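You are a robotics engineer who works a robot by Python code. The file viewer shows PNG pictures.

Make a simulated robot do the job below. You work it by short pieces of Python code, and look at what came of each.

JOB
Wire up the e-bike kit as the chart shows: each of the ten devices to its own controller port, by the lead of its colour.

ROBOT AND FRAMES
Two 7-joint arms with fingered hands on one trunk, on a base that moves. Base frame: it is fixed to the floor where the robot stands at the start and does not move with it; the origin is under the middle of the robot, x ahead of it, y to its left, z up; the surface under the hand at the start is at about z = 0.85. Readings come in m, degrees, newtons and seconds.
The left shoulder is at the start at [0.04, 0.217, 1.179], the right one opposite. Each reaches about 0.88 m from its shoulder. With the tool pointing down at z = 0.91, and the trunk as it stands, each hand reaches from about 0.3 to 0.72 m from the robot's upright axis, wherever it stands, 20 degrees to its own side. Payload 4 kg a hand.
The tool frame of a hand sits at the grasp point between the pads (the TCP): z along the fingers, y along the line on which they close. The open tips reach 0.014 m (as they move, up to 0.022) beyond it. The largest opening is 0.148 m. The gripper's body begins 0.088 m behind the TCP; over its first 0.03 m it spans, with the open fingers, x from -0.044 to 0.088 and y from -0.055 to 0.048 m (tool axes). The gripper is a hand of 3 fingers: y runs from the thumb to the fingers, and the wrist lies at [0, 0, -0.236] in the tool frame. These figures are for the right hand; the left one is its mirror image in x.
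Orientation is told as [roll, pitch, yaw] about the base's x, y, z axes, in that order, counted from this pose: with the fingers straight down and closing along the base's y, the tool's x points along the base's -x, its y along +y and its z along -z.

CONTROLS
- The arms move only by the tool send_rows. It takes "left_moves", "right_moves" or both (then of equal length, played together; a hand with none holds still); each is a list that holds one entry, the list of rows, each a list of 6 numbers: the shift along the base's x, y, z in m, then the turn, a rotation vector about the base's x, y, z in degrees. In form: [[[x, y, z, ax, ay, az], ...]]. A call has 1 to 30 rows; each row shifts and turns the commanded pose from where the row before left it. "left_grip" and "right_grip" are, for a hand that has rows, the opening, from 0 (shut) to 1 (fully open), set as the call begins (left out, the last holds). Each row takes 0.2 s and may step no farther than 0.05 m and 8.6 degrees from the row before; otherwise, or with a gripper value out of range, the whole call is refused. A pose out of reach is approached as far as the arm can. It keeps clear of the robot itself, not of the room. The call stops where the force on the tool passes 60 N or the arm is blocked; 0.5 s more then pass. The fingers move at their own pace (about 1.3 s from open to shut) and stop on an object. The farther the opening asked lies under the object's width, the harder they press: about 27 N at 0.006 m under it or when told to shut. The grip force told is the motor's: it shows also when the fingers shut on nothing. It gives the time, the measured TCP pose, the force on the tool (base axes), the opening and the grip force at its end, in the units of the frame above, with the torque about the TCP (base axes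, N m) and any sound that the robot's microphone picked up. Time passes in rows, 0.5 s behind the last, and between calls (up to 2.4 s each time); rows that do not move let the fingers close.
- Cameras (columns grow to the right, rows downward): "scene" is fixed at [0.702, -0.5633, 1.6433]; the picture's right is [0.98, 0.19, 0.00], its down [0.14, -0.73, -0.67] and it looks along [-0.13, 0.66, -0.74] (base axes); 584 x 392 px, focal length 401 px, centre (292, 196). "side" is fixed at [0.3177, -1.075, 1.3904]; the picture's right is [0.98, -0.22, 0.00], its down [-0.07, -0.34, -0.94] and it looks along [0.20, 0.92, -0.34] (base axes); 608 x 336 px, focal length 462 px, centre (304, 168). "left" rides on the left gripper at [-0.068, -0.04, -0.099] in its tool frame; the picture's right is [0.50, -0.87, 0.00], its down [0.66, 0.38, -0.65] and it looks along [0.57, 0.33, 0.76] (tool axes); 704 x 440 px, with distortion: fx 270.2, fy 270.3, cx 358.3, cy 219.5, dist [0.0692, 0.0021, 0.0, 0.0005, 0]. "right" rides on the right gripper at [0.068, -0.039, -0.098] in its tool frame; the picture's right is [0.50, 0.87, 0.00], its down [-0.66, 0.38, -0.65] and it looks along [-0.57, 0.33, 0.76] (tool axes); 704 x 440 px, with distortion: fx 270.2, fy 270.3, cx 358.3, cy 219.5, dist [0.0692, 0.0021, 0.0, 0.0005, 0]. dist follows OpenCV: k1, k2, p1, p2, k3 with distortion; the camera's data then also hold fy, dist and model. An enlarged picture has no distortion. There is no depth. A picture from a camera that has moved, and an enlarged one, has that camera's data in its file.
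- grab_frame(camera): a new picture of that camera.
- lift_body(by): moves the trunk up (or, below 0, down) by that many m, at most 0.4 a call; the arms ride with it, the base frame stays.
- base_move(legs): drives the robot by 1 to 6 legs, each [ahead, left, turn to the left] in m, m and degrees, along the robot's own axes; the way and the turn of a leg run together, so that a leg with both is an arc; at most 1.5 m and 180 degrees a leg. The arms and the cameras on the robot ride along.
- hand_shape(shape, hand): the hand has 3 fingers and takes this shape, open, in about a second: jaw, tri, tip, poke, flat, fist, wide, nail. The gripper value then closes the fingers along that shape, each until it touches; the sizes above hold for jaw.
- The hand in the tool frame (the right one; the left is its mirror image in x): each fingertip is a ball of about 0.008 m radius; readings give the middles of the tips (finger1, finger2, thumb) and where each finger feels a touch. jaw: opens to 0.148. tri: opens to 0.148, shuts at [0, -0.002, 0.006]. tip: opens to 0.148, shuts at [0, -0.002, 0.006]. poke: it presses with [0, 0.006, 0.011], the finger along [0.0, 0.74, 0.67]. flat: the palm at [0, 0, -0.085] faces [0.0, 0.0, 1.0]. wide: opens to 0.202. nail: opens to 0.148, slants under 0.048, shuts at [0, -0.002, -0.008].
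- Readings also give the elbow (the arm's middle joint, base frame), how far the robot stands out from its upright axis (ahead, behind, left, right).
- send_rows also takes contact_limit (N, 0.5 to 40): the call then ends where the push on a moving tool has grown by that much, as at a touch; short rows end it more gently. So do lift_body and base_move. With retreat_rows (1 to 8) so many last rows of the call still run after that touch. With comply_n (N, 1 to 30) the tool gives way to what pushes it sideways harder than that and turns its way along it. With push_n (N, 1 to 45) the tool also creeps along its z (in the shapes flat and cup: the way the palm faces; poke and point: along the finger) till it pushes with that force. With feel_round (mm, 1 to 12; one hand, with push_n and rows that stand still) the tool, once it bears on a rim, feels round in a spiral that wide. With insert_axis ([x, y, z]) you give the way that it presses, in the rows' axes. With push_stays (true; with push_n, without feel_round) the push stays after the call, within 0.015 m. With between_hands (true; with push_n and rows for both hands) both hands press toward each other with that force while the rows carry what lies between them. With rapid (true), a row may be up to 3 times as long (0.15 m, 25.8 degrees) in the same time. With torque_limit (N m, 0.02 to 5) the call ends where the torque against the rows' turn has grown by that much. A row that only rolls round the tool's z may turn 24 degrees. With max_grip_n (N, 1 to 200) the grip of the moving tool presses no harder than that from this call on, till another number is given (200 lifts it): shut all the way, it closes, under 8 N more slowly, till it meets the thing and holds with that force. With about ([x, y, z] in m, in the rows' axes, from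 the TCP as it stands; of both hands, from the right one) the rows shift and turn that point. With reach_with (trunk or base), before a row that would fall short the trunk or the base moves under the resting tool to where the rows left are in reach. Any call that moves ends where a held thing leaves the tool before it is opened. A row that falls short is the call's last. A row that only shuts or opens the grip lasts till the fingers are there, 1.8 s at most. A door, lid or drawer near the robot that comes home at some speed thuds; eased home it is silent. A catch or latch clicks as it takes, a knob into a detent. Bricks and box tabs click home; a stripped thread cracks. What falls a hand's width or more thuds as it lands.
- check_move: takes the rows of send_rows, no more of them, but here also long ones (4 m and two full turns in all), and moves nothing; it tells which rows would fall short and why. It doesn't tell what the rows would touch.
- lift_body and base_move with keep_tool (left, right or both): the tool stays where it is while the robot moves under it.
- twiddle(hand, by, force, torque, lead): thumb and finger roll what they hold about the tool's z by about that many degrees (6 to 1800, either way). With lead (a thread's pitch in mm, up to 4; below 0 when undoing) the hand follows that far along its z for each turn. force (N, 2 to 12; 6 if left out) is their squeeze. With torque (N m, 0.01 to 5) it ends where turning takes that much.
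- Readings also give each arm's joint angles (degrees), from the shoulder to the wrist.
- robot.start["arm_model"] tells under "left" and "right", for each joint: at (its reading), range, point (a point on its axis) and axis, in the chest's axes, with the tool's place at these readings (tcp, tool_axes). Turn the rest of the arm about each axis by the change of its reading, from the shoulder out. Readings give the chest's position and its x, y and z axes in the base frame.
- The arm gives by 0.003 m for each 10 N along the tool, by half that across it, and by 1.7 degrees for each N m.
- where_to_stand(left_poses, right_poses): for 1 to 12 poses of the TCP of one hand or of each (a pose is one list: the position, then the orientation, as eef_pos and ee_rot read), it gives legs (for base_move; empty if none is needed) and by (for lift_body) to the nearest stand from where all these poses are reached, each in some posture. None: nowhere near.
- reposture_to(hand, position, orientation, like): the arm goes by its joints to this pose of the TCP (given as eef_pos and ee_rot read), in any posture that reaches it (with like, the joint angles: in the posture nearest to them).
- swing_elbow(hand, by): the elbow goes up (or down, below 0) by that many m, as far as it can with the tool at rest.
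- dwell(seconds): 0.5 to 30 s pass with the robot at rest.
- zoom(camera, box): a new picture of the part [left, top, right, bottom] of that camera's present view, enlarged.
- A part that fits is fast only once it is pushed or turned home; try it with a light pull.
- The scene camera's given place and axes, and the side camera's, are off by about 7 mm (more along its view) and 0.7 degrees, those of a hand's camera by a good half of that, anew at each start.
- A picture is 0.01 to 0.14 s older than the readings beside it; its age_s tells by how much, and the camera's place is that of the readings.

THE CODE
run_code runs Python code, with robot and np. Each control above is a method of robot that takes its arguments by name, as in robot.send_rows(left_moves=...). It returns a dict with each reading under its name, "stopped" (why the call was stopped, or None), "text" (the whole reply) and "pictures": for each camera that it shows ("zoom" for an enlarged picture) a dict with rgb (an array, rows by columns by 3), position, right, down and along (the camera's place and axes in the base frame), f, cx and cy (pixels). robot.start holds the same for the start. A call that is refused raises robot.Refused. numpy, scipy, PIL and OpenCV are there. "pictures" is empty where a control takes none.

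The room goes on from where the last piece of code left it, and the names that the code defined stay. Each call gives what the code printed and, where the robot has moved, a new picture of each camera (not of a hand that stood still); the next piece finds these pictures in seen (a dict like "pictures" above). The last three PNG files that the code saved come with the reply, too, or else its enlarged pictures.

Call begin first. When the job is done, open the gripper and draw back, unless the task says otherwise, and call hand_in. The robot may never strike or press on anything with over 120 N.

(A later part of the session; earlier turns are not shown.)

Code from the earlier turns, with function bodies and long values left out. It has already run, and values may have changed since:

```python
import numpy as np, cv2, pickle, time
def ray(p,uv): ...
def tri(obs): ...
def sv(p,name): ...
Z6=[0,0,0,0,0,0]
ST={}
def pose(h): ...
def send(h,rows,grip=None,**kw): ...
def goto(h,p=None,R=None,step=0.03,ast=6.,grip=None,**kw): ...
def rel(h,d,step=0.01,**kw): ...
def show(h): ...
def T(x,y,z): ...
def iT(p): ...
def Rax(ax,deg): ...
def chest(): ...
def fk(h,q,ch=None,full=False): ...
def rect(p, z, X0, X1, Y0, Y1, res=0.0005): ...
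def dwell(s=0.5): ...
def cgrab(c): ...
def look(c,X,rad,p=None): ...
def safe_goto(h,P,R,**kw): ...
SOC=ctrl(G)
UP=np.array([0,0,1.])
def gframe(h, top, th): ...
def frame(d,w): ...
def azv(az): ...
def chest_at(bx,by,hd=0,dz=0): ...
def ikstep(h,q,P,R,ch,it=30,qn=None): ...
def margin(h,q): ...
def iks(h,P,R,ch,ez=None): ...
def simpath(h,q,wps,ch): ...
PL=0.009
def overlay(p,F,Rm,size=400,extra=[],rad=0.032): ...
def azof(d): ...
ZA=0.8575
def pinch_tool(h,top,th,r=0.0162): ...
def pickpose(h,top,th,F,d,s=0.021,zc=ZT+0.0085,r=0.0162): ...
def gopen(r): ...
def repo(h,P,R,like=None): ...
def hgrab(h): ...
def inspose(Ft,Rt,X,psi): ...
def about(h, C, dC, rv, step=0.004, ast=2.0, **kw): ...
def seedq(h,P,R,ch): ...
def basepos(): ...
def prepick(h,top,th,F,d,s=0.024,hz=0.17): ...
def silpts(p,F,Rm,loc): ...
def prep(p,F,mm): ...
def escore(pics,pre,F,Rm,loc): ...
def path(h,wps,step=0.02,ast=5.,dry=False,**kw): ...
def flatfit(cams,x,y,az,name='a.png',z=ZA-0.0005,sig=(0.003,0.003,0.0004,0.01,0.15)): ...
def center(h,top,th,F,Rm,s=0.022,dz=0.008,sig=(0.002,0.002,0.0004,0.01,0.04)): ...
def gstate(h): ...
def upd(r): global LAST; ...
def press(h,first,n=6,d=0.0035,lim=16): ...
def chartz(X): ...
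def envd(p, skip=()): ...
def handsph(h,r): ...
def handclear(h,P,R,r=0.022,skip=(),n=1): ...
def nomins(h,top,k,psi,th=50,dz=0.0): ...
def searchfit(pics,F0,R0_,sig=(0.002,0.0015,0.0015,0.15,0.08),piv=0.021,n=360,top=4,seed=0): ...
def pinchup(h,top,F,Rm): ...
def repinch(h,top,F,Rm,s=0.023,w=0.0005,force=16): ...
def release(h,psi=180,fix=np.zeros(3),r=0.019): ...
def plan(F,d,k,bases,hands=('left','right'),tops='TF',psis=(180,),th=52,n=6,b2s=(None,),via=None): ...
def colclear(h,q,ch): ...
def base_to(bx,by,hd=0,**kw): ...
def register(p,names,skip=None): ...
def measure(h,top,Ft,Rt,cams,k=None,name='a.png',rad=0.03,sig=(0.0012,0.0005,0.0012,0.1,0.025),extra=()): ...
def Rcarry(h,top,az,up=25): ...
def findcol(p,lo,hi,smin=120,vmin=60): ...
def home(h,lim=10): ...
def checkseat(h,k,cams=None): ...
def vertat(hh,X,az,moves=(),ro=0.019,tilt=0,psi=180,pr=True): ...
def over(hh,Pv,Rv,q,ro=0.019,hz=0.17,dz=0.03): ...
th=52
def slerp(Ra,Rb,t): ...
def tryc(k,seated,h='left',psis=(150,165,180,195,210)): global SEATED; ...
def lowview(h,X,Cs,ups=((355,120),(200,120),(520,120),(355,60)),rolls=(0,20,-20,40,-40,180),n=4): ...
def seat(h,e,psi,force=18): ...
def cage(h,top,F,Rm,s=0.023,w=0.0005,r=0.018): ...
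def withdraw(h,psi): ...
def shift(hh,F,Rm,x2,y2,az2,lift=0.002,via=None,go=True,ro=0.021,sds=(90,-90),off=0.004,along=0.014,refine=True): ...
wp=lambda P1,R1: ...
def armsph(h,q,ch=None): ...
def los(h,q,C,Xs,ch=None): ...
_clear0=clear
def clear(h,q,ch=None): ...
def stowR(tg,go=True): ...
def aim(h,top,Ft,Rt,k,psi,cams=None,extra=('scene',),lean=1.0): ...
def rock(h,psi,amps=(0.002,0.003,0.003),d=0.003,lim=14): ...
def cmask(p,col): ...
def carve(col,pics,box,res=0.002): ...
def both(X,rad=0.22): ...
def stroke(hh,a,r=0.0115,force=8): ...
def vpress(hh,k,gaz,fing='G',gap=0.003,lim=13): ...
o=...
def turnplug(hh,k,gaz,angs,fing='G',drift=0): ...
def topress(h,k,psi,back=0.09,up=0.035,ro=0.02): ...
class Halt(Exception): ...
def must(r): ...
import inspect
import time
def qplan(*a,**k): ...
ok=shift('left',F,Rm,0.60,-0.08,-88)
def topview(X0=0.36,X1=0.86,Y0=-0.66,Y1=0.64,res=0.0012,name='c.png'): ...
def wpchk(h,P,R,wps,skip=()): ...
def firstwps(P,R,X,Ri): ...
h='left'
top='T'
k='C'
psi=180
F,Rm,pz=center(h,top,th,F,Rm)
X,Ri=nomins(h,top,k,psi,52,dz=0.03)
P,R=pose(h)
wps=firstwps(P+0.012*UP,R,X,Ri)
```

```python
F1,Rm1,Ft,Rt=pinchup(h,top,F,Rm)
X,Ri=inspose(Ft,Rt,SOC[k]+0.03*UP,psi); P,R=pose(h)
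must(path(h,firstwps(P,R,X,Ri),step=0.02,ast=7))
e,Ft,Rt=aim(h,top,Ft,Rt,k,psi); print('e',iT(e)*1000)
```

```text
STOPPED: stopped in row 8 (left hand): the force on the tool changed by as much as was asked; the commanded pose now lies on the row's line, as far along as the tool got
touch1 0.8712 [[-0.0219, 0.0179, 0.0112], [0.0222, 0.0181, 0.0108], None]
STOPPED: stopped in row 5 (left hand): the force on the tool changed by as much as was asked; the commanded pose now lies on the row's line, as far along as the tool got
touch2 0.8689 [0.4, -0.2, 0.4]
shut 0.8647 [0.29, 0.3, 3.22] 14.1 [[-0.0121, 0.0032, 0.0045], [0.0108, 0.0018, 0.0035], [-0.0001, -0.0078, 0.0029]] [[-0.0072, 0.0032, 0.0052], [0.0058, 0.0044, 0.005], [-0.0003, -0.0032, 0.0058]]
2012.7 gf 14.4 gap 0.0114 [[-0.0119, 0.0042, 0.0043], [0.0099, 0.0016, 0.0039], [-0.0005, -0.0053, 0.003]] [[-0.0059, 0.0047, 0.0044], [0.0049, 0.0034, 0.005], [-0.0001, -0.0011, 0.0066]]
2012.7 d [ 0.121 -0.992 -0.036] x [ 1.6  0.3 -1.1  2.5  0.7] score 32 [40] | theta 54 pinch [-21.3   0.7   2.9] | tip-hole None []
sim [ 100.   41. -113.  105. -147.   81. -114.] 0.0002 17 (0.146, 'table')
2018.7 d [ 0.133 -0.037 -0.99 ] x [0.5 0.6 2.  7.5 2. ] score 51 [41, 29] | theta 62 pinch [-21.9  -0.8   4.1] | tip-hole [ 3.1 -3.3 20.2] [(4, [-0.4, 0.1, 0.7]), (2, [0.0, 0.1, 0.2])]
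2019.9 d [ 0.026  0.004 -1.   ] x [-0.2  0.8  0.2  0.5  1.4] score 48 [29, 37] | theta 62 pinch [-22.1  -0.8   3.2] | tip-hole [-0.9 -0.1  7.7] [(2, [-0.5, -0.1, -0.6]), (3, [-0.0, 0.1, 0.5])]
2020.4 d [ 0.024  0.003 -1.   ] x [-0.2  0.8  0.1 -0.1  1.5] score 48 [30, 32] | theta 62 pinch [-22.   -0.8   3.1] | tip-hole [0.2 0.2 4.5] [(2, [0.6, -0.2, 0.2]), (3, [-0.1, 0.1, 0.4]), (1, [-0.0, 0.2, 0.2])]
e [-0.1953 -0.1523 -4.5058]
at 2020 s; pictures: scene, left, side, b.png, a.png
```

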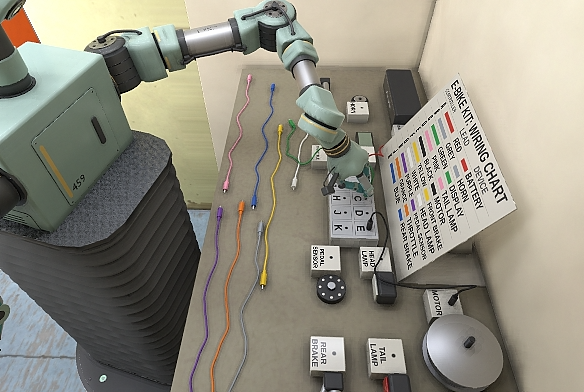

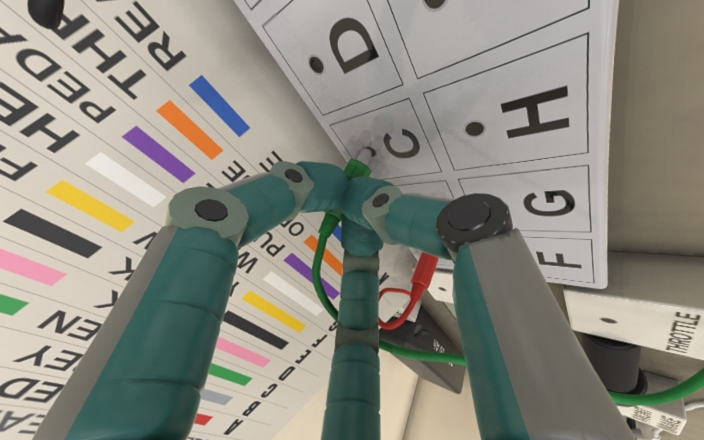

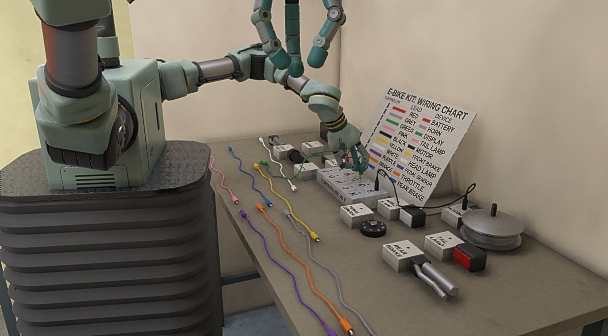

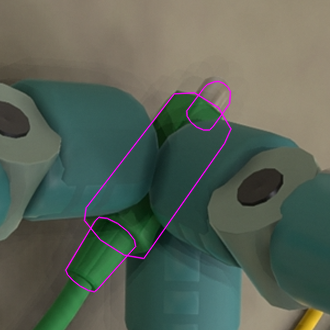

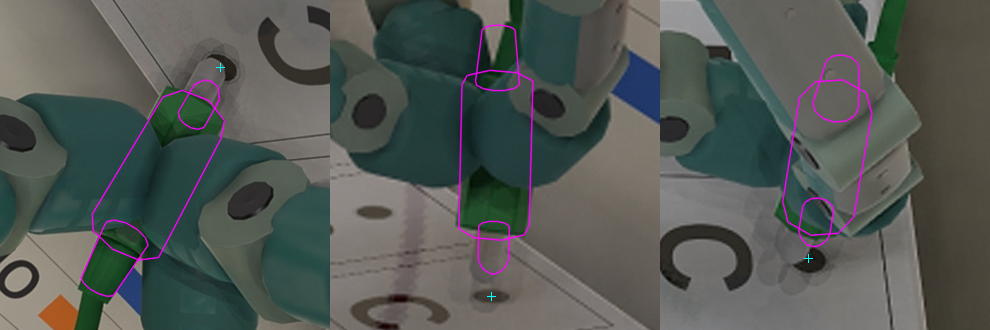

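```python
za=look(h,SOC[k]+0.008*UP,0.02); zb=look('side',SOC[k]+0.008*UP,0.03)
sv(np.hstack([za['rgb'][50:386],zb['rgb']]),'c.png')
res=seat(h,e,psi); print(res)
```

```text
2022.0 [ 0.7547 -0.0037  0.9224] F [-0.1  0.   3.1] gf 13.8 [[-0.0056, 0.0062, 0.0107], [0.0065, 0.0025, 0.009], None]
STOPPED: stopped in row 2 (left hand): the held thing left the tool; the commanded pose is now the measured one
2023.1 [ 0.753  -0.0056  0.9198] F [0.5 0.2 0.3] gf 17.4 None
lost
at 2023 s; pictures: scene, left, side, c.png
```

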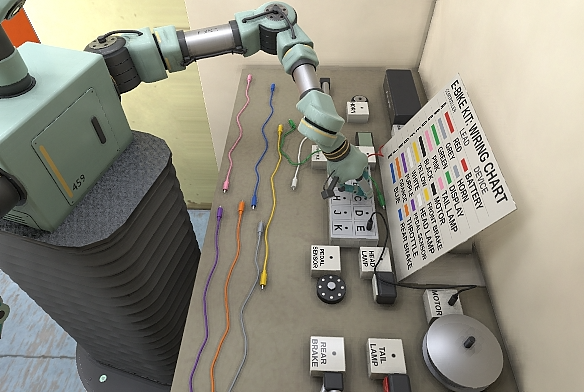

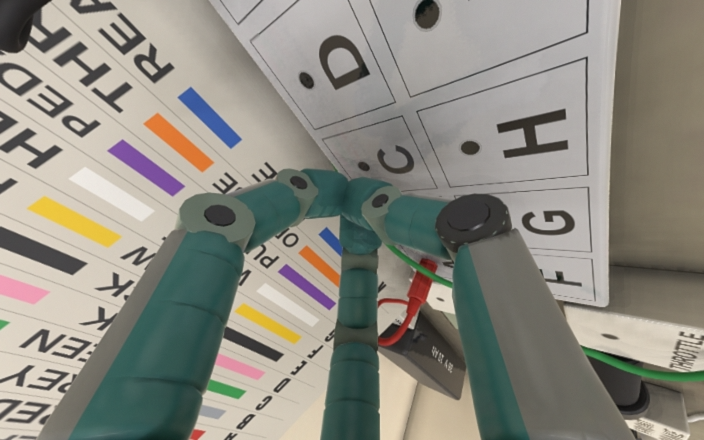

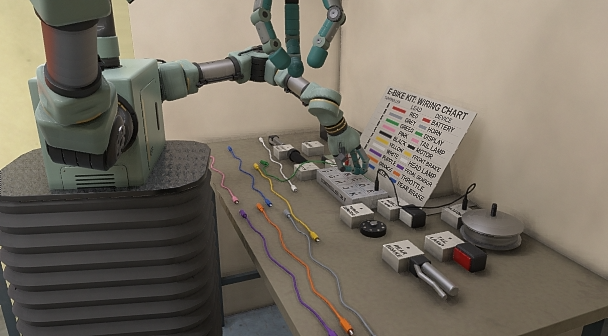

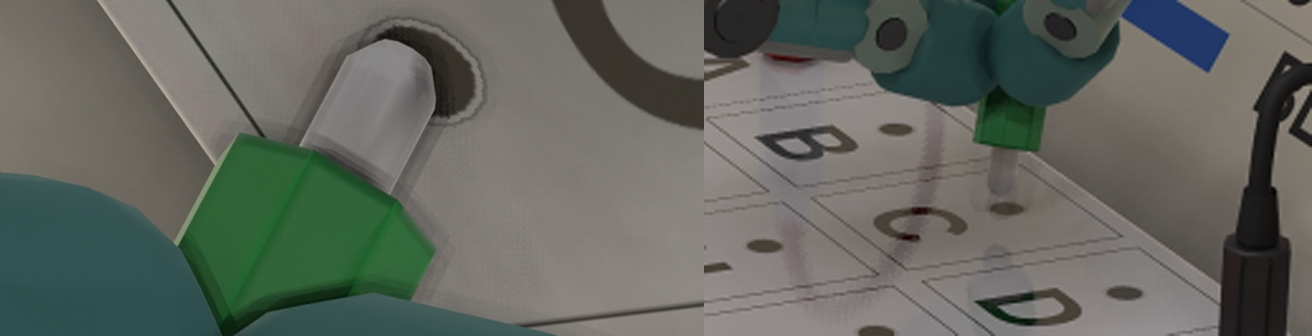

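```python
sv(both(T(0.75,0.03,0.9),0.12),'a.png')
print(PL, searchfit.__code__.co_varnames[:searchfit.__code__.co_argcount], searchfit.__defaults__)
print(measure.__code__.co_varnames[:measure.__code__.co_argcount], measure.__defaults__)
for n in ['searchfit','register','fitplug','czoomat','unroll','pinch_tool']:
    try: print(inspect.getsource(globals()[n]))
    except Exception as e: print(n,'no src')
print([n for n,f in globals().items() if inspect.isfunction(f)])
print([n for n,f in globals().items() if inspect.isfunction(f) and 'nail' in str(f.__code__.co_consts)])
```

```text
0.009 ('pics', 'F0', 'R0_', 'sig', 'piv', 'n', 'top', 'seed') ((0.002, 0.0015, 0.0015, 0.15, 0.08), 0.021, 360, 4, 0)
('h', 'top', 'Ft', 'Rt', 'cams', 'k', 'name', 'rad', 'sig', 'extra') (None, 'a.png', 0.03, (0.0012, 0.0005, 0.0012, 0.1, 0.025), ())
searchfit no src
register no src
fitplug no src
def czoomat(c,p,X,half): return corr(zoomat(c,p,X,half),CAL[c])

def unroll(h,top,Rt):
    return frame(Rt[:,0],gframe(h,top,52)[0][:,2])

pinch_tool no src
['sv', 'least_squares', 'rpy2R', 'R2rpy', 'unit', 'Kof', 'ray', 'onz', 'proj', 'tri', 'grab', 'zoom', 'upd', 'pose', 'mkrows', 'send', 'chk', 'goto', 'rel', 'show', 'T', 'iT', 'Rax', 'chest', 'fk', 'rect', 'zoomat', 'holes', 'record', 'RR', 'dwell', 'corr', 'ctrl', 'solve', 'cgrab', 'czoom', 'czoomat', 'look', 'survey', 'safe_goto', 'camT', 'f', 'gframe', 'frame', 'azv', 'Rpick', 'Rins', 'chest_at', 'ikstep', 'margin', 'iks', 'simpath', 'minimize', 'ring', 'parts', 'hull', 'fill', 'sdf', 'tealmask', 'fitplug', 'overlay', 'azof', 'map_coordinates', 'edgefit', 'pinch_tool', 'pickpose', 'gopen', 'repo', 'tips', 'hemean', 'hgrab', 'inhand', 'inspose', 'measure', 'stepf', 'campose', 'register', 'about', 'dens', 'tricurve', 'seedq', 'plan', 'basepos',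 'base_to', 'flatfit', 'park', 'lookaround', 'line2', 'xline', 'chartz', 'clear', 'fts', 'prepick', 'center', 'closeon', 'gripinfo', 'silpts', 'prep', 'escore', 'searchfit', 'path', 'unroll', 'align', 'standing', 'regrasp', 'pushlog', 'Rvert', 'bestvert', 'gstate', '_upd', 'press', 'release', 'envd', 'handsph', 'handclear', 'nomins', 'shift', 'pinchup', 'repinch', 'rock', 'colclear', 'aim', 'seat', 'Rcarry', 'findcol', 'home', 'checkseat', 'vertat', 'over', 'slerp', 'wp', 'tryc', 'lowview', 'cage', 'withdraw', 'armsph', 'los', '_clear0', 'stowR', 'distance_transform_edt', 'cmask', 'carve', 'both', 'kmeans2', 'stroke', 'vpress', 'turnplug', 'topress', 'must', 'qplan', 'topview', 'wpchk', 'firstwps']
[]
at 2024 s; pictures: a.png
```

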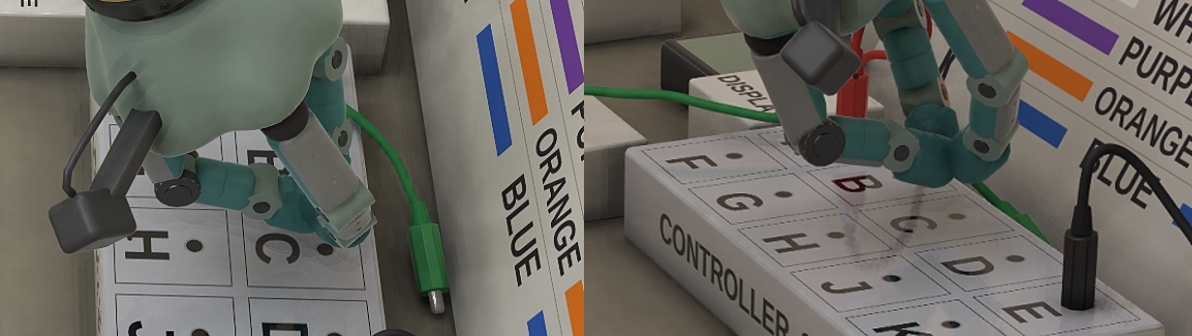

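```python
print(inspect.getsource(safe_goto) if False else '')
must(rel(h,T(-0.05,0,0.10),step=0.012,contact_limit=3,grip=gopen(0.021))); dwell()
Xk=SOC['C']
def rayv(p,uv): 
    r=ray(p,uv); return r
print(za['rgb'].shape, zb['rgb'].shape, za['position'],iT(za['position']-Xk))
Xh=tri([(za,(425,70+50)),(zb,(302,208))]); print('hole',Xh)
Xt=tri([(za,(390,52+50)),(zb,(297,192))]); print('tip',Xt)
t0=time.time()
for sg in [(0.002,0.002,0.002,0.15,0.15)]:
    F2,Rm2,x,sc,n=searchfit([za,zb],Xk+0.013*UP,frame(-UP,azv(180)),sig=sg,piv=0.021,n=400,top=6)
    print((iT(F2+PL*Rm2[:,0]-Xk)*1000).round(1),iT(Rm2[:,0]).round(3),sc,n,time.time()-t0)
sv(np.hstack([overlay(p,F2,Rm2,400,extra=[Xk],rad=0.02) for p in (za,zb)]),'a.png')
```

```text
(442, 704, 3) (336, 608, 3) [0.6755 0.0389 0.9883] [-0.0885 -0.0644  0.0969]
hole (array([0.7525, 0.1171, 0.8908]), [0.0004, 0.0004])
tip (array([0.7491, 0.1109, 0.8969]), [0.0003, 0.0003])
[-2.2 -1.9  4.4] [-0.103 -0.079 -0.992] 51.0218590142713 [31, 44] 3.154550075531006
at 2030 s; pictures: scene, left, side, a.png
```

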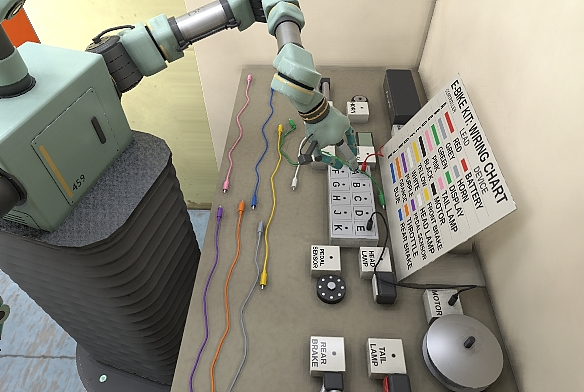

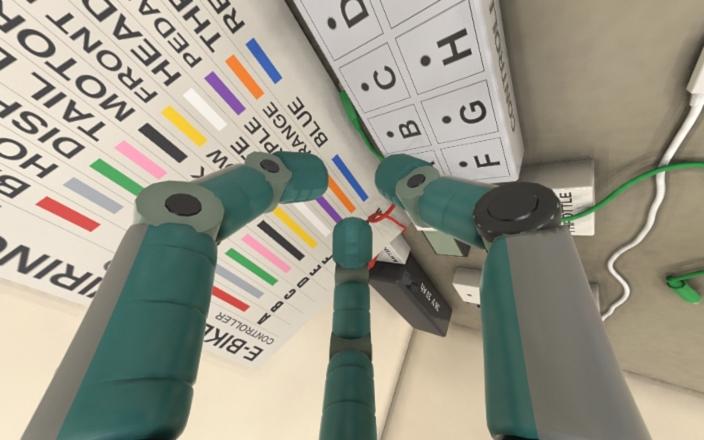

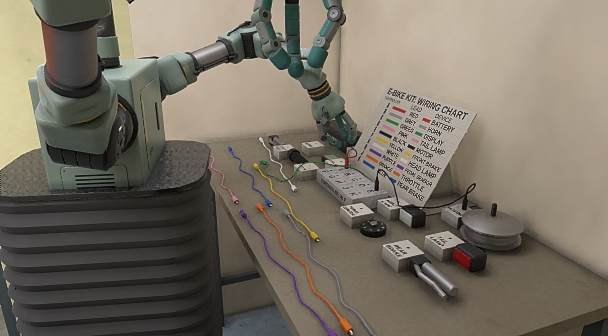

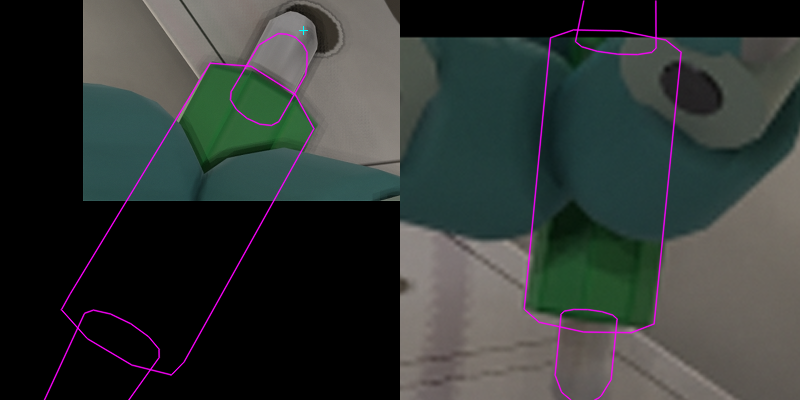

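```python
zs=look('scene',T(0.68,0.13,0.88),0.24); zd=look('side',T(0.68,0.13,0.88),0.24); pl=cgrab('left')
must(rel(h,T(-0.10,0.08,0.06),step=0.02,contact_limit=3)); dwell()
zs=look('scene',T(0.68,0.13,0.88),0.24); zd=look('side',T(0.68,0.13,0.88),0.24); pl=cgrab('left')
g=carve('green',[zs,zd],[(0.45,0.83),(-0.05,0.4),(0.85,0.96)],0.002)
for x in np.arange(0.50,0.82,0.02):
    s=g[(g[:,0]>=x)&(g[:,0]<x+0.02)]
    if len(s): print(round(x,2),len(s),s.mean(0).round(3),s.min(0).round(3)[1:],s.max(0).round(3)[1:])
sv(np.hstack([zs['rgb'][28:364],zd['rgb']]),'a.png')
```

```text
0.52 49 [0.537 0.201 0.866] [0.188 0.862] [0.214 0.872]
0.54 574 [0.549 0.238 0.872] [0.168 0.85 ] [0.292 0.9  ]
0.56 688 [0.569 0.287 0.86 ] [0.146 0.85 ] [0.332 0.88 ]
0.58 84 [0.591 0.146 0.859] [0.134 0.85 ] [0.156 0.87 ]
0.6 526 [0.611 0.142 0.878] [0.098 0.85 ] [0.184 0.912]
0.62 524 [0.627 0.169 0.873] [0.13 0.85] [0.206 0.9  ]
0.64 98 [0.648 0.154 0.9  ] [0.144 0.888] [0.168 0.908]
0.66 64 [0.669 0.141 0.906] [0.128 0.902] [0.152 0.91 ]
0.68 76 [0.689 0.125 0.908] [0.114 0.904] [0.136 0.912]
0.7 79 [0.709 0.109 0.906] [0.096 0.902] [0.122 0.91 ]
0.72 59 [0.729 0.095 0.903] [0.086 0.9  ] [0.104 0.906]
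0.74 57 [0.749 0.084 0.902] [0.076 0.898] [0.092 0.904]
0.76 65 [0.77  0.072 0.898] [0.062 0.894] [0.082 0.902]
0.78 78 [0.789 0.058 0.888] [0.038 0.88 ] [0.072 0.896]
0.8 189 [0.805 0.025 0.875] [0.    0.868] [0.052 0.88 ]
at 2037 s; pictures: scene, left, side, a.png
```

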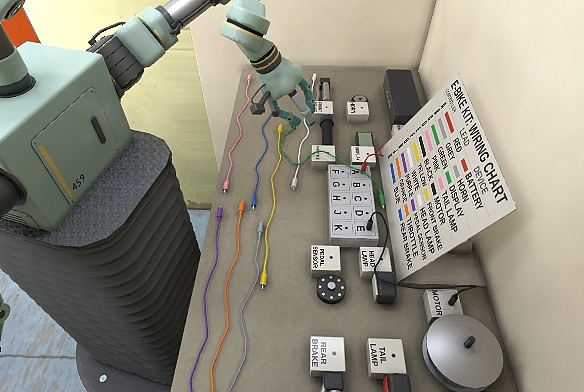

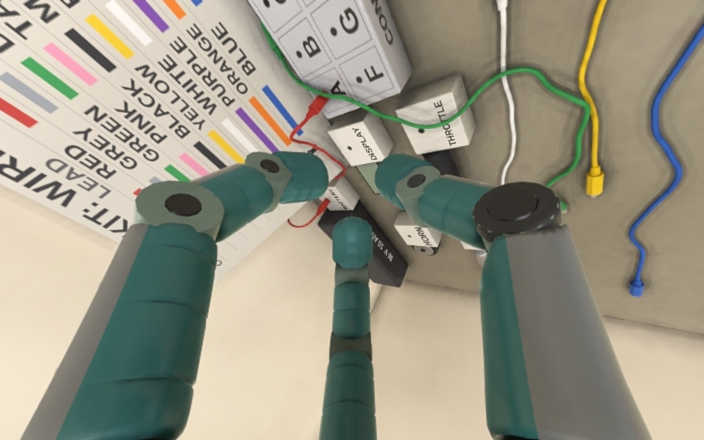

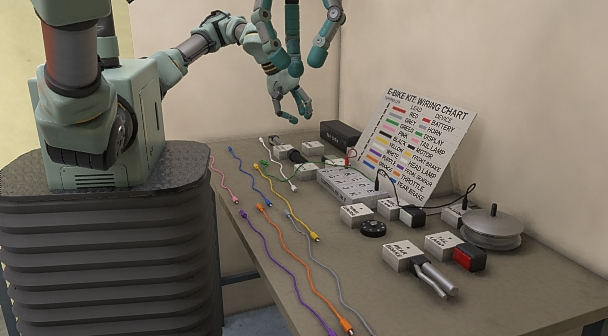

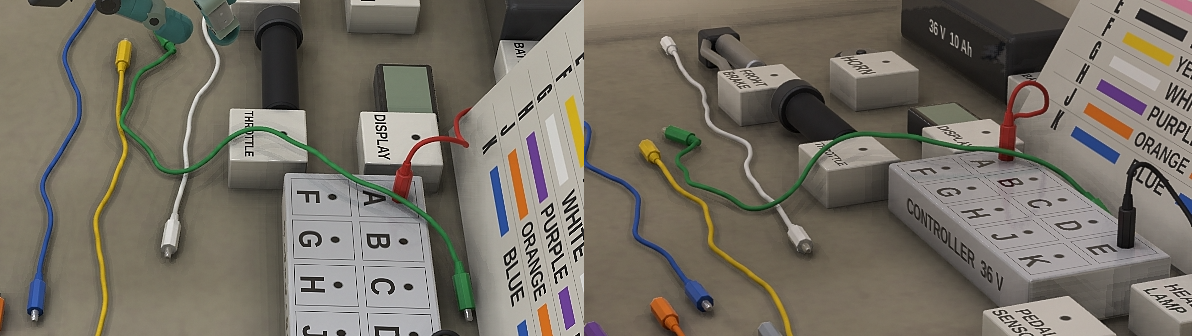

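```python
hh='left'
Xc=T(0.68,0.132,0.9008)
Pv,Rv,q=vertat(hh,Xc,-37,moves=[T(0.03,-0.05,0.1),T(0.03,-0.09,0.2),T(-0.08,-0.2,0.2),T(-0.09,-0.03,-0.01)],ro=0.022)
over(hh,Pv,Rv,q,ro=0.022,dz=0.035)
zs=look('scene',Xc,0.08); zd=look('side',Xc,0.08)
sv(np.hstack([zs['rgb'][28:364],zd['rgb']]),'a.png')
```

```text
('T', -90, (0.0046, 'Ttip', 'ctrl')) [  89.   56.  -95.   91. -122.  101. -109.] (0.128, 'cableA')
sim [  96.   56.  -99.   92. -119.  104. -110.] 0.0 45 (0.161, 'cableA')
at 2042 s; pictures: scene, left, side, a.png
```

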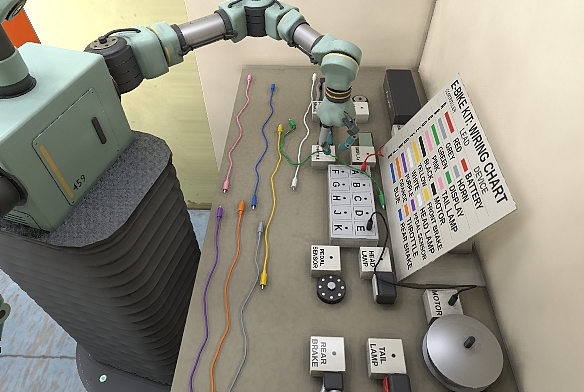

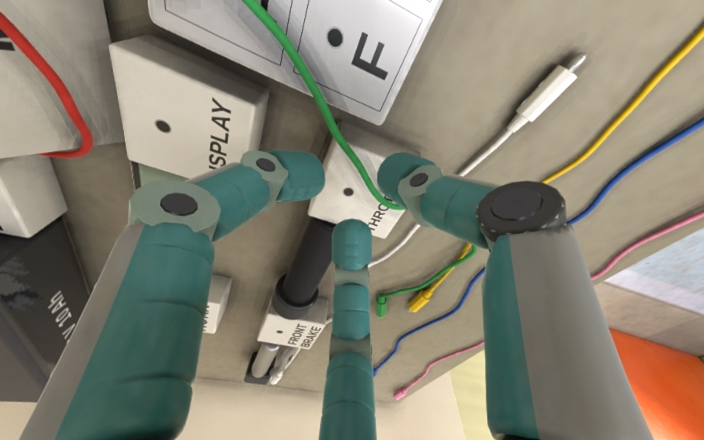

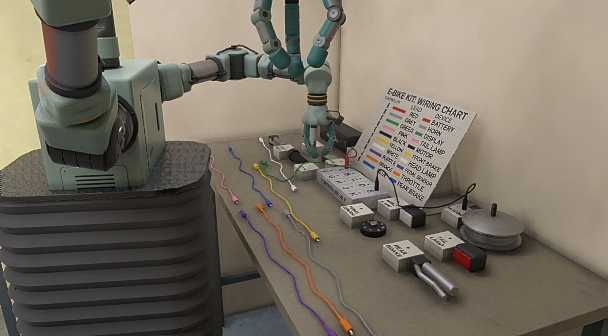

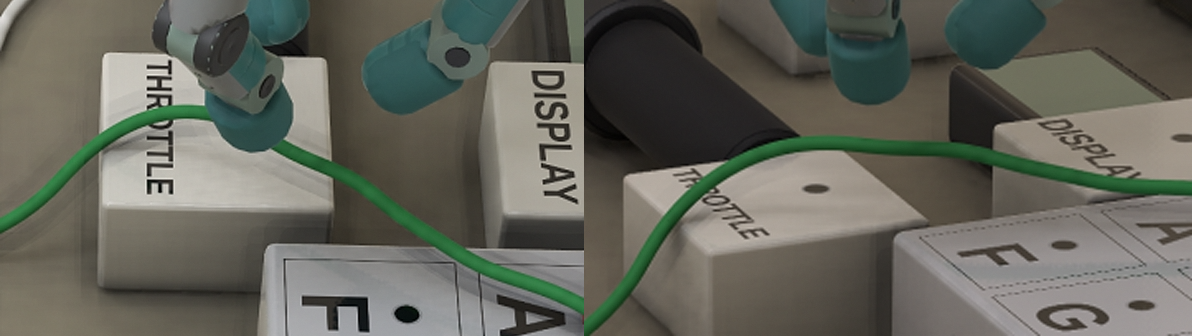

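```python
r=goto(hh,Pv,Rv,step=0.004,contact_limit=2.5); print(iT(pose(hh)[0]),iT(Pv))
r=send(hh,[Z6]*6,grip=gopen(0.008),max_grip_n=6); gstate(hh)
must(rel(hh,T(-0.005,-0.01,0.04),step=0.008,contact_limit=3)); dwell()
sv(both(T(0.72,0.09,0.92),0.14),'a.png')
```

```text
[0.6821 0.1361 0.906 ] [0.6824 0.1352 0.9068]
2046.9 gf 6.2 gap 0.0001 [[-0.0049, 0.004, 0.0067], [0.0062, 0.0049, 0.0081], [0.0004, -0.0046, 0.0069]] None
at 2050 s; pictures: scene, left, side, a.png
```

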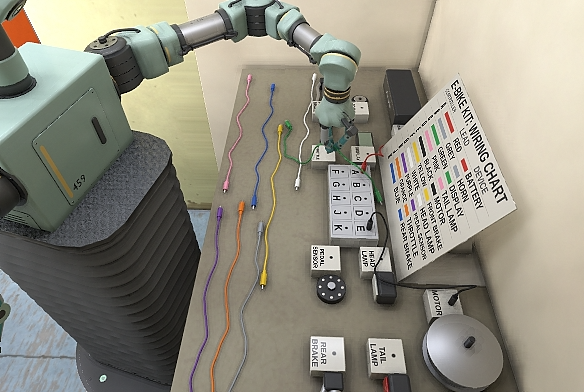

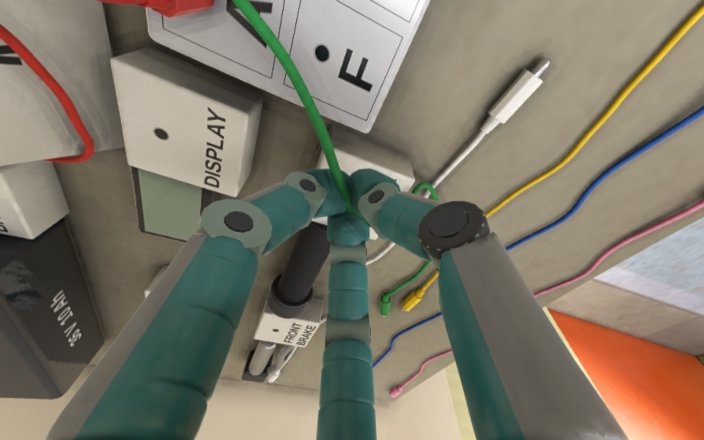

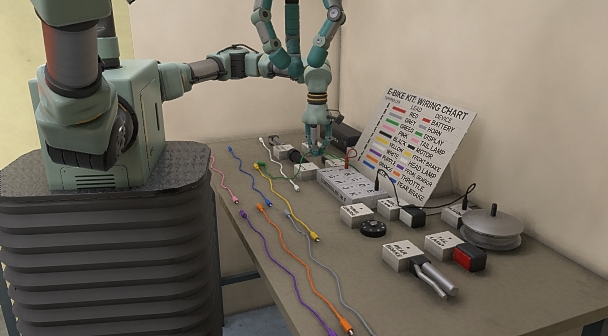

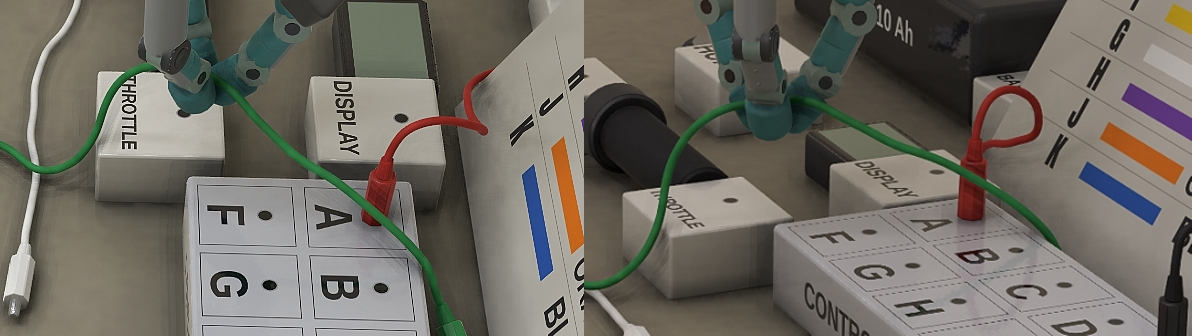

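```python
P,R=pose(hh)
must(path(hh,[(T(0.675,0.06,1.0),R),(T(0.70,0.03,1.07),R),(T(0.70,0.02,1.11),R)],step=0.008,contact_limit=2.5)); dwell(1.0)
sv(both(T(0.68,0.09,0.98),0.24),'a.png')
```

```text
sim [ 114.   37. -101.   76. -114.  121. -115.] 0.0 43 (0.211, 'cableA')
at 2063 s; pictures: scene, left, side, a.png
```

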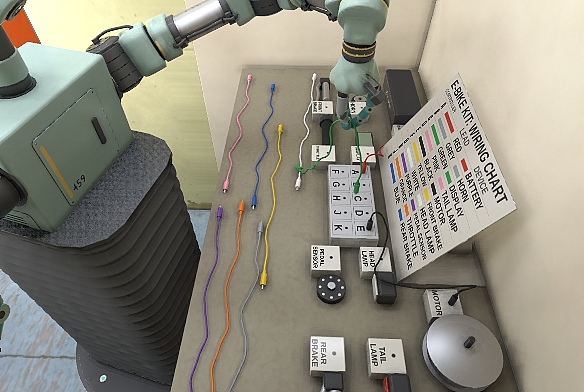

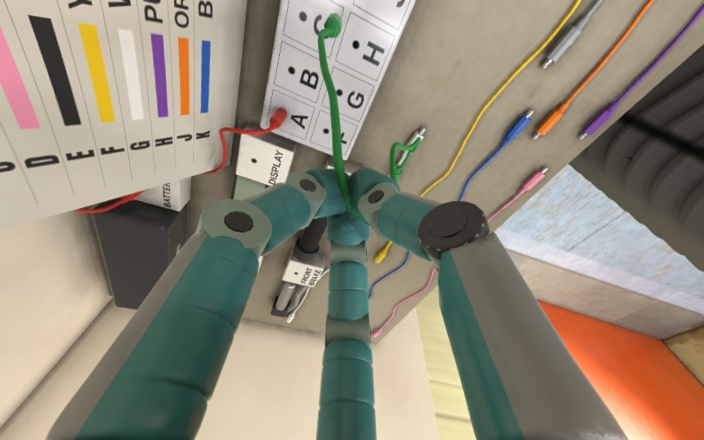

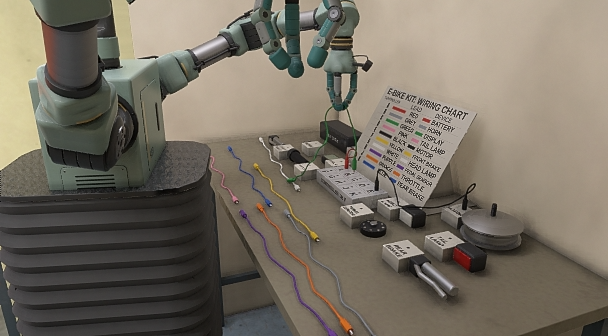

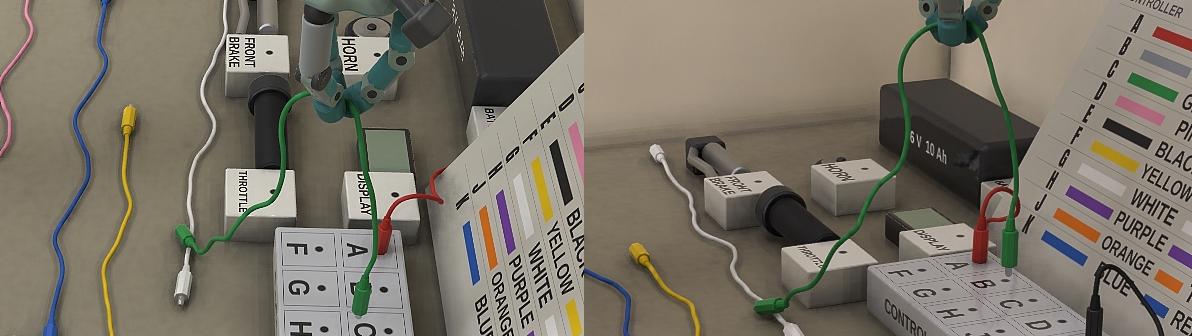

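```python
def hangfit(col,X0,cams,name='a.png',rad=0.05,box=0.05):
    # X0: guess of the plug's face
    pics=[look(c,X0+0.015*UP,0.09) for c in cams]
    x=iT(X0); g=carve(col,pics,[(x[0]-box,x[0]+box),(x[1]-box,x[1]+box),(x[2]-0.03,x[2]+0.07)],0.0015)
    z0=np.percentile(g[:,2],2); s=g[g[:,2]<z0+0.03]; c=s.mean(0); F0=T(c[0],c[1],c[2]-0.015); print('carve',len(g),iT(F0))
    pics=[look(c,F0+0.015*UP,rad) for c in cams]
    F,Rm,xx,sc,n=searchfit(pics,F0,frame(-UP,azv(180)),sig=(0.003,0.002,0.002,0.12,0.12),piv=0.015,n=400,top=4)
    print('hang face',iT(F),'d',iT(Rm[:,0]).round(3),round(sc),n)
    sv(np.hstack([overlay(p,F,Rm,330,rad=0.035) for p in pics]),name); return F,Rm
Fh,Rh=hangfit('green',T(0.745,0.01,0.915),['scene','side','left'])
print(iT(pose('left')[0]))
for th_ in (40,45,52):
  for psi in (185,200,215):
    X,Ri=nomins('right','T','C',psi,th_); q=seedq('right',X,Ri,chest())
    if q is not None: print(th_,psi,iT(X),q.round(0),margin('right',q),clear('right',q),handclear('right',X,Ri,0.02))
    else: print(th_,psi,None)
```

```text
carve 1937 [ 0.7348 -0.0106  0.9228]
hang face [ 0.7326 -0.0175  0.9281] d [-0.014 -0.031 -0.999] 207 [94, 140, 19]
[0.6988 0.018  1.1105]
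40 185 [ 0.7532 -0.0059  0.9135] [  84.  -19. -106.   61. -159.   69. -116.] 4.105821581439827 (0.135, 'table') (-0.0088, 'Tk1', 'ctrl')
40 200 [ 0.7537 -0.0081  0.9135] [  84.  -12. -104.   67. -152.   54. -125.] 11.115336784989266 (0.128, 'cableE') (-0.0088, 'Tk1', 'ctrl')
40 215 [ 0.7547 -0.01    0.9135] [  81.   -7.  -99.   65. -136.   42. -149.] 16.005544775209035 (0.108, 'cableE') (-0.0088, 'Tk1', 'ctrl')
45 185 [ 0.7533 -0.0059  0.914 ] [  84.  -20. -102.   57. -153.   70. -125.] 3.1288531614960817 (0.144, 'ctrl') (-0.0054, 'Tk1', 'ctrl')
45 200 [ 0.7538 -0.008   0.914 ] [  83.  -13.  -99.   62. -146.   59. -138.] 9.872142925225068 (0.127, 'cableE') (-0.0054, 'Tk1', 'ctrl')
45 215 [ 0.7548 -0.01    0.914 ] [  83.   -9.  -99.   61. -128.   46. -158.] 13.696445943614247 (0.108, 'cableE') (-0.0054, 'Tk1', 'ctrl')
52 185 None
52 200 [ 0.7539 -0.008   0.9146] [  83.  -17.  -96.   54. -136.   63. -151.] 6.487487176437671 (0.126, 'cableE') (-0.0016, 'Ttip', 'ctrl')
52 215 [ 0.7549 -0.0099  0.9146] [  89.  -14. -108.   52. -107.   46. -168.] 4.347517255943615 (0.11, 'cableE') (-0.0016, 'Ttip', 'ctrl')
at 2063 s; pictures: a.png
```

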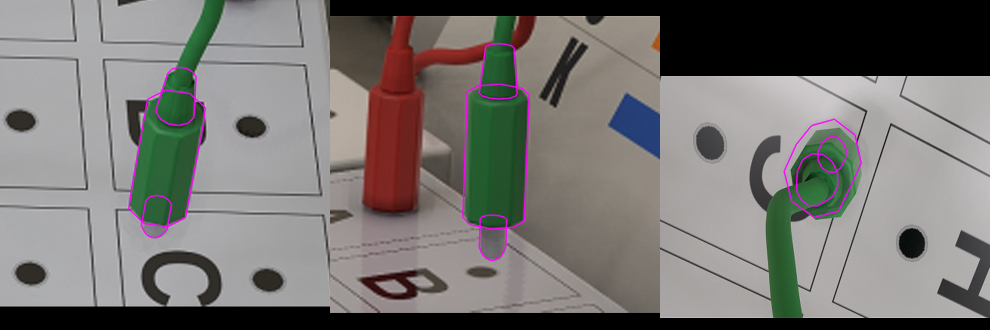

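```python
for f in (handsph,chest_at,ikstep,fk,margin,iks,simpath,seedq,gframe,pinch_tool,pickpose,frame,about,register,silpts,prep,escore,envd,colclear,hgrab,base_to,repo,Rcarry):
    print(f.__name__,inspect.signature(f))
o=handsph('right',*nomins('right','T','C',200,52),0.02) if True else None
print(type(o),o if len(o)<30 else o[:30])
print(gframe('right','T',52),pinch_tool('right','T',52))
print(chest(), chest_at(0.1,-0.09,-15))
print(robot.start['arm_model']['left'])
```

```text
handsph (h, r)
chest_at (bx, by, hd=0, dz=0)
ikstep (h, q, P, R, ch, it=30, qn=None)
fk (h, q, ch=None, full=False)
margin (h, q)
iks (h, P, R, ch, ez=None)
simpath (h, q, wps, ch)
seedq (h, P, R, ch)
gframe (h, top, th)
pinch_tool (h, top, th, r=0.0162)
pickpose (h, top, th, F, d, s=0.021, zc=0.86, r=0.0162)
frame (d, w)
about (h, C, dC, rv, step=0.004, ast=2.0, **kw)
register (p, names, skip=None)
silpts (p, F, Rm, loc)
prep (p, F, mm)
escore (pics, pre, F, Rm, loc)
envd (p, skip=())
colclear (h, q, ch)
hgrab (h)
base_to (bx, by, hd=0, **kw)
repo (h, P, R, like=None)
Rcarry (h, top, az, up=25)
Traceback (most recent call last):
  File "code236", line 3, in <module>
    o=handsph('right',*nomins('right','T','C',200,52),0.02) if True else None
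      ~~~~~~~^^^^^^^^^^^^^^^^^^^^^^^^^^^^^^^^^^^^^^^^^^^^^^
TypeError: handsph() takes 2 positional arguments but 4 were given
at 2063 s; pictures: none, as the robot has not moved
```

```python
o=handsph('right',0.02)
for t in (o.items() if isinstance(o,dict) else o): print(t)
print(gframe('right','T',52),pinch_tool('right','T',52))
print(chest(), chest_at(0.1,-0.09,-15))
print(robot.start['arm_model']['left'])
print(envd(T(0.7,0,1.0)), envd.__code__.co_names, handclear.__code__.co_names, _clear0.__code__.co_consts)
```

```text
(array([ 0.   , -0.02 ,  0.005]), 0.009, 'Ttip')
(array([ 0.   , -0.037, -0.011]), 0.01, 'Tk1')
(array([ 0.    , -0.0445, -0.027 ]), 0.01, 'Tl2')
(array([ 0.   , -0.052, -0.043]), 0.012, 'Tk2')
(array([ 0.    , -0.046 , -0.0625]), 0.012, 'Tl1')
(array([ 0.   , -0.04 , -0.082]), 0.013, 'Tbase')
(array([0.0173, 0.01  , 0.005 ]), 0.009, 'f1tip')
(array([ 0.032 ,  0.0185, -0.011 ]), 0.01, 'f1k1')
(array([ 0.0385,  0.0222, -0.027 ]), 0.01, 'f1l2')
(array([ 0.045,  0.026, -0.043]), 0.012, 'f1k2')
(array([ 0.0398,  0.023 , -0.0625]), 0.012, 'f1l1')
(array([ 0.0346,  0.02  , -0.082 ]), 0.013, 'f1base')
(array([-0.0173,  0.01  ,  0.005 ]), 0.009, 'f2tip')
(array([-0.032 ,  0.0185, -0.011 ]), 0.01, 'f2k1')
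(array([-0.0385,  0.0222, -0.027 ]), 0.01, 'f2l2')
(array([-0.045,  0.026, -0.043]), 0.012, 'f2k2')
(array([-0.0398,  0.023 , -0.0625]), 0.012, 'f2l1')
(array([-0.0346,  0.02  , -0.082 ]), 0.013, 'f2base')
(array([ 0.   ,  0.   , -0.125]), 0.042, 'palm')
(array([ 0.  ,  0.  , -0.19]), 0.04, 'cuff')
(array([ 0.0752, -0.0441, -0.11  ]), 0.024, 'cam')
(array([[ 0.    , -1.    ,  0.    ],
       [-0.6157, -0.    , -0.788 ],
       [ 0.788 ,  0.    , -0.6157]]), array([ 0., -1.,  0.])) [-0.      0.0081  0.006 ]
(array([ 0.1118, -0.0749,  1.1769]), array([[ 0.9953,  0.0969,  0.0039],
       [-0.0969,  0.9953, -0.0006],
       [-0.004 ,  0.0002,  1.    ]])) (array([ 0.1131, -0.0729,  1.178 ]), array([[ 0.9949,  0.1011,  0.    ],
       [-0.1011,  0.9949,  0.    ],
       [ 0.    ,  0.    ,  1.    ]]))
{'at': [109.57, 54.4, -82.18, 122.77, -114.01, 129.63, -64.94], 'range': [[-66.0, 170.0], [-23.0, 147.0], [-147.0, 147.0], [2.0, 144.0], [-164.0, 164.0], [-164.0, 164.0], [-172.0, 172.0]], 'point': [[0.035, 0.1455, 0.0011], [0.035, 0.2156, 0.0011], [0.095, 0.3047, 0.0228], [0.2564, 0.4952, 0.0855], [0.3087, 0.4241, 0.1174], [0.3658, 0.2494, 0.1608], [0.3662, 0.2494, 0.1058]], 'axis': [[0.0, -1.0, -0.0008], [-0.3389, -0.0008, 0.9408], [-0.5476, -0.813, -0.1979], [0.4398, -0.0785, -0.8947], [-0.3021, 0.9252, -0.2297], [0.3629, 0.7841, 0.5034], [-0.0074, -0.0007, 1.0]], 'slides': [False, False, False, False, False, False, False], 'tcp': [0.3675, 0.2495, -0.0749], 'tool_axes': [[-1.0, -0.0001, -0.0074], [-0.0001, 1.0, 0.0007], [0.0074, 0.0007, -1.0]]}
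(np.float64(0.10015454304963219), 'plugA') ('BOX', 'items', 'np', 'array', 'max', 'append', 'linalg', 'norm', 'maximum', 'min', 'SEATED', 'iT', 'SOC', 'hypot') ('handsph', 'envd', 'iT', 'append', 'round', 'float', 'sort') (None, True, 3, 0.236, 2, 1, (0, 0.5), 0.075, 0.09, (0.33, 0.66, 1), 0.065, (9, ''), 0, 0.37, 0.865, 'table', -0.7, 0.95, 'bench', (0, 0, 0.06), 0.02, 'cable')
at 2063 s; pictures: none, as the robot has not moved
```

```python
def allsph(h,q,ch,r=0.02):
    P,R,pts,ax=fk(h,q,ch,True); o=[(p,rr,'arm') for p,rr in armsph(h,q,ch)[:-2]]
    return o+[(P+R@p,rr,n) for p,rr,n in handsph(h,r)]
def pairclear(qL,qR,ch=None,rL=0.02,rR=0.02):
    ch=ch or chest(); A=allsph('left',qL,ch,rL); B=allsph('right',qR,ch,rR)
    D=np.linalg.norm(np.array([a[0] for a in A])[:,None]-np.array([b[0] for b in B])[None],axis=2)-np.array([a[1] for a in A])[:,None]-np.array([b[1] for b in B])[None]
    i,j=np.unravel_index(D.argmin(),D.shape); return round(float(D[i,j]),3),A[i][2],B[j][2]
def tiltR(R,az,t): return Rax(np.cross(UP,azv(az)),t)@R
def qnow(h): return np.array(ST[h+'_joint angles'])
PL_,RL_=pose('left'); hoff=Fh-PL_; print('hang offset',iT(hoff),'tool x az',azof(RL_[:,0]))
for b in [(0.1,-0.09,-5),(0.1,-0.09,5),(0.1,-0.09,15),(0.1,0.0,0)]:
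    ch=chest_at(*b)
    for psi in (195,210,225):
        X,Ri=nomins('right','T','C',psi,52); qr=seedq('right',X,Ri,ch)
        if qr is None: print(b,psi,None); continue
        for t in (0,25):
            Pl=SOC['C']-hoff; Rl=tiltR(RL_,110,t); ql,e_=ikstep('left',qnow('left'),Pl,Rl,ch)
            print(b,psi,t,'R',qr.astype(int).tolist(),round(margin('right',qr)),clear('right',qr,ch),'L',ql.astype(int).tolist(),round(margin('left',ql)),np.round(e_,3),clear('left',ql,ch),pairclear(ql,qr,ch,rL=0.008))
```

```text
hang offset [ 0.0339 -0.0355 -0.1824] tool x az 142.9
(0.1, -0.09, -5) 195 0 R [87, -4, -103, 67, -140, 67, -131] 18 (0.132, 'cableE') L [106, 19, -100, 56, -112, 116, -125] 43 0.0 (0.207, 'back') (0.023, 'Tk2', 'arm')
(0.1, -0.09, -5) 195 25 R [87, -4, -103, 67, -140, 67, -131] 18 (0.132, 'cableE') L [96, 36, -81, 74, -106, 97, -112] 58 0.0 (0.241, 'back') (0.028, 'Tk2', 'arm')
(0.1, -0.09, -5) 210 0 R [85, 0, -99, 68, -132, 58, -149] 22 (0.115, 'cableE') L [106, 19, -100, 56, -112, 116, -125] 43 0.0 (0.207, 'back') (0.032, 'Tk2', 'arm')
(0.1, -0.09, -5) 210 25 R [85, 0, -99, 68, -132, 58, -149] 22 (0.115, 'cableE') L [96, 36, -81, 74, -106, 97, -112] 58 0.0 (0.241, 'back') (0.043, 'Tk2', 'arm')
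(0.1, -0.09, -5) 225 0 R [65, -1, -58, 64, -152, 79, 161] 10 (0.089, 'table') L [106, 19, -100, 56, -112, 116, -125] 43 0.0 (0.207, 'back') (0.045, 'Tk2', 'arm')
(0.1, -0.09, -5) 225 25 R [65, -1, -58, 64, -152, 79, 161] 10 (0.089, 'table') L [96, 36, -81, 74, -106, 97, -112] 58 0.0 (0.241, 'back') (0.056, 'Ttip', 'palm')
(0.1, -0.09, 5) 195 0 R [97, 5, -117, 80, -136, 61, -113] 28 (0.132, 'cableE') L [105, 0, -102, 33, -110, 118, -139] 23 0.0 (0.207, 'back') (0.023, 'Tk2', 'arm')
(0.1, -0.09, 5) 195 25 R [97, 5, -117, 80, -136, 61, -113] 28 (0.132, 'cableE') L [96, 20, -82, 60, -105, 98, -121] 43 0.0 (0.241, 'back') (0.028, 'Tk2', 'arm')
(0.1, -0.09, 5) 210 0 R [86, 14, -100, 81, -139, 62, -141] 25 (0.115, 'cableE') L [105, 0, -102, 33, -110, 118, -139] 23 0.0 (0.207, 'back') (0.031, 'Tk2', 'arm')
(0.1, -0.09, 5) 210 25 R [86, 14, -100, 81, -139, 62, -141] 25 (0.115, 'cableE') L [96, 20, -82, 60, -105, 98, -121] 43 0.0 (0.241, 'back') (0.043, 'Tk2', 'arm')
(0.1, -0.09, 5) 225 0 R [90, 16, -107, 78, -117, 45, -158] 13 (0.1, 'cableE') L [105, 0, -102, 33, -110, 118, -139] 23 0.0 (0.207, 'back') (0.045, 'Tk2', 'arm')
(0.1, -0.09, 5) 225 25 R [90, 16, -107, 78, -117, 45, -158] 13 (0.1, 'cableE') L [96, 20, -82, 60, -105, 98, -121] 43 0.0 (0.241, 'back') (0.056, 'Ttip', 'palm')
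(0.1, -0.09, 15) 195 0 R [99, 18, -120, 91, -142, 65, -106] 22 (0.132, 'cableE') L [105, -19, -127, 10, -85, 117, -153] 4 0.019 (0.231, 'back') (0.008, 'Tk2', 'arm')
(0.1, -0.09, 15) 195 25 R [99, 18, -120, 91, -142, 65, -106] 22 (0.132, 'cableE') L [98, 1, -83, 39, -102, 100, -134] 25 0.0 (0.241, 'back') (0.028, 'Tk2', 'arm')
(0.1, -0.09, 15) 210 0 R [97, 24, -117, 92, -138, 54, -121] 26 (0.115, 'cableE') L [105, -19, -127, 10, -85, 117, -153] 4 0.019 (0.231, 'back') (0.022, 'Tk2', 'arm')
(0.1, -0.09, 15) 210 25 R [97, 24, -117, 92, -138, 54, -121] 26 (0.115, 'cableE') L [98, 1, -83, 39, -102, 100, -134] 25 0.0 (0.241, 'back') (0.043, 'Tk2', 'arm')
(0.1, -0.09, 15) 225 0 R [92, 30, -108, 89, -126, 47, -148] 24 (0.1, 'cableE') L [105, -19, -127, 10, -85, 117, -153] 4 0.019 (0.231, 'back') (0.041, 'Tk2', 'arm')
(0.1, -0.09, 15) 225 25 R [92, 30, -108, 89, -126, 47, -148] 24 (0.1, 'cableE') L [98, 1, -83, 39, -102, 100, -134] 25 0.0 (0.241, 'back') (0.056, 'Ttip', 'palm')
(0.1, 0.0, 0) 195 0 R [97, 12, -117, 85, -136, 57, -117] 27 (0.132, 'cableE') L [105, -3, -101, 32, -111, 118, -132] 20 0.0 (0.207, 'back') (0.023, 'Tk2', 'arm')
(0.1, 0.0, 0) 195 25 R [97, 12, -117, 85, -136, 57, -117] 27 (0.132, 'cableE') L [96, 18, -80, 64, -108, 95, -108] 41 0.0 (0.241, 'back') (0.028, 'Tk2', 'arm')
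(0.1, 0.0, 0) 210 0 R [85, 20, -98, 84, -136, 59, -149] 23 (0.115, 'cableE') L [105, -3, -101, 32, -111, 118, -132] 20 0.0 (0.207, 'back') (0.031, 'Tk2', 'arm')
(0.1, 0.0, 0) 210 25 R [85, 20, -98, 84, -136, 59, -149] 23 (0.115, 'cableE') L [96, 18, -80, 64, -108, 95, -108] 41 0.0 (0.241, 'back') (0.043, 'Tk2', 'arm')
(0.1, 0.0, 0) 225 0 R [64, 18, -58, 79, -145, 80, 163] 9 (0.084, 'table') L [105, -3, -101, 32, -111, 118, -132] 20 0.0 (0.207, 'back') (0.045, 'Tk2', 'arm')
(0.1, 0.0, 0) 225 25 R [64, 18, -58, 79, -145, 80, 163] 9 (0.084, 'table') L [96, 18, -80, 64, -108, 95, -108] 41 0.0 (0.241, 'back') (0.056, 'Ttip', 'palm')
at 2063 s; pictures: none, as the robot has not moved
```

```python
r=base_to(0.1,-0.09,-3,keep_tool='left'); print(basepos()); show('left')
R2=tiltR(Rax(UP,-25)@RL_,105,25); P2=T(0.746,0.041,1.112)
must(path('left',[(P2,R2)],step=0.006,ast=2.5,contact_limit=3)); dwell(2.0)
Fh,Rh=hangfit('green',T(0.76,-0.005,0.925),['scene','side','left'])
sv(both(T(0.70,0.05,0.99),0.22),'b.png')
```

```text
base [ 0.0968 -0.0904 -2.8   ]
[ 0.0968 -0.0904 -2.8   ]
left p [0.6871, 0.132, 1.1118] rpy [-0.1, 0.0, -27.5] F [-0.6, 0.5, -0.2] gap 0.0001 gf 6.2 q [110.5, 19.0, -97.6, 61.9, -114.4, 121.6, -122.8] elb [0.4475, 0.2706, 1.3025]
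sim [ 102.   29.  -86.   58. -102.  104. -151.] 0.0001 21 (0.213, 'back')
carve 1277 [ 0.7608 -0.0088  0.9341]
hang face [ 0.7603 -0.0086  0.9345] d [-0.008 -0.009 -1.   ] 234 [98, 122, 39]
at 2072 s; pictures: scene, right, left, side, a.png, b.png
```

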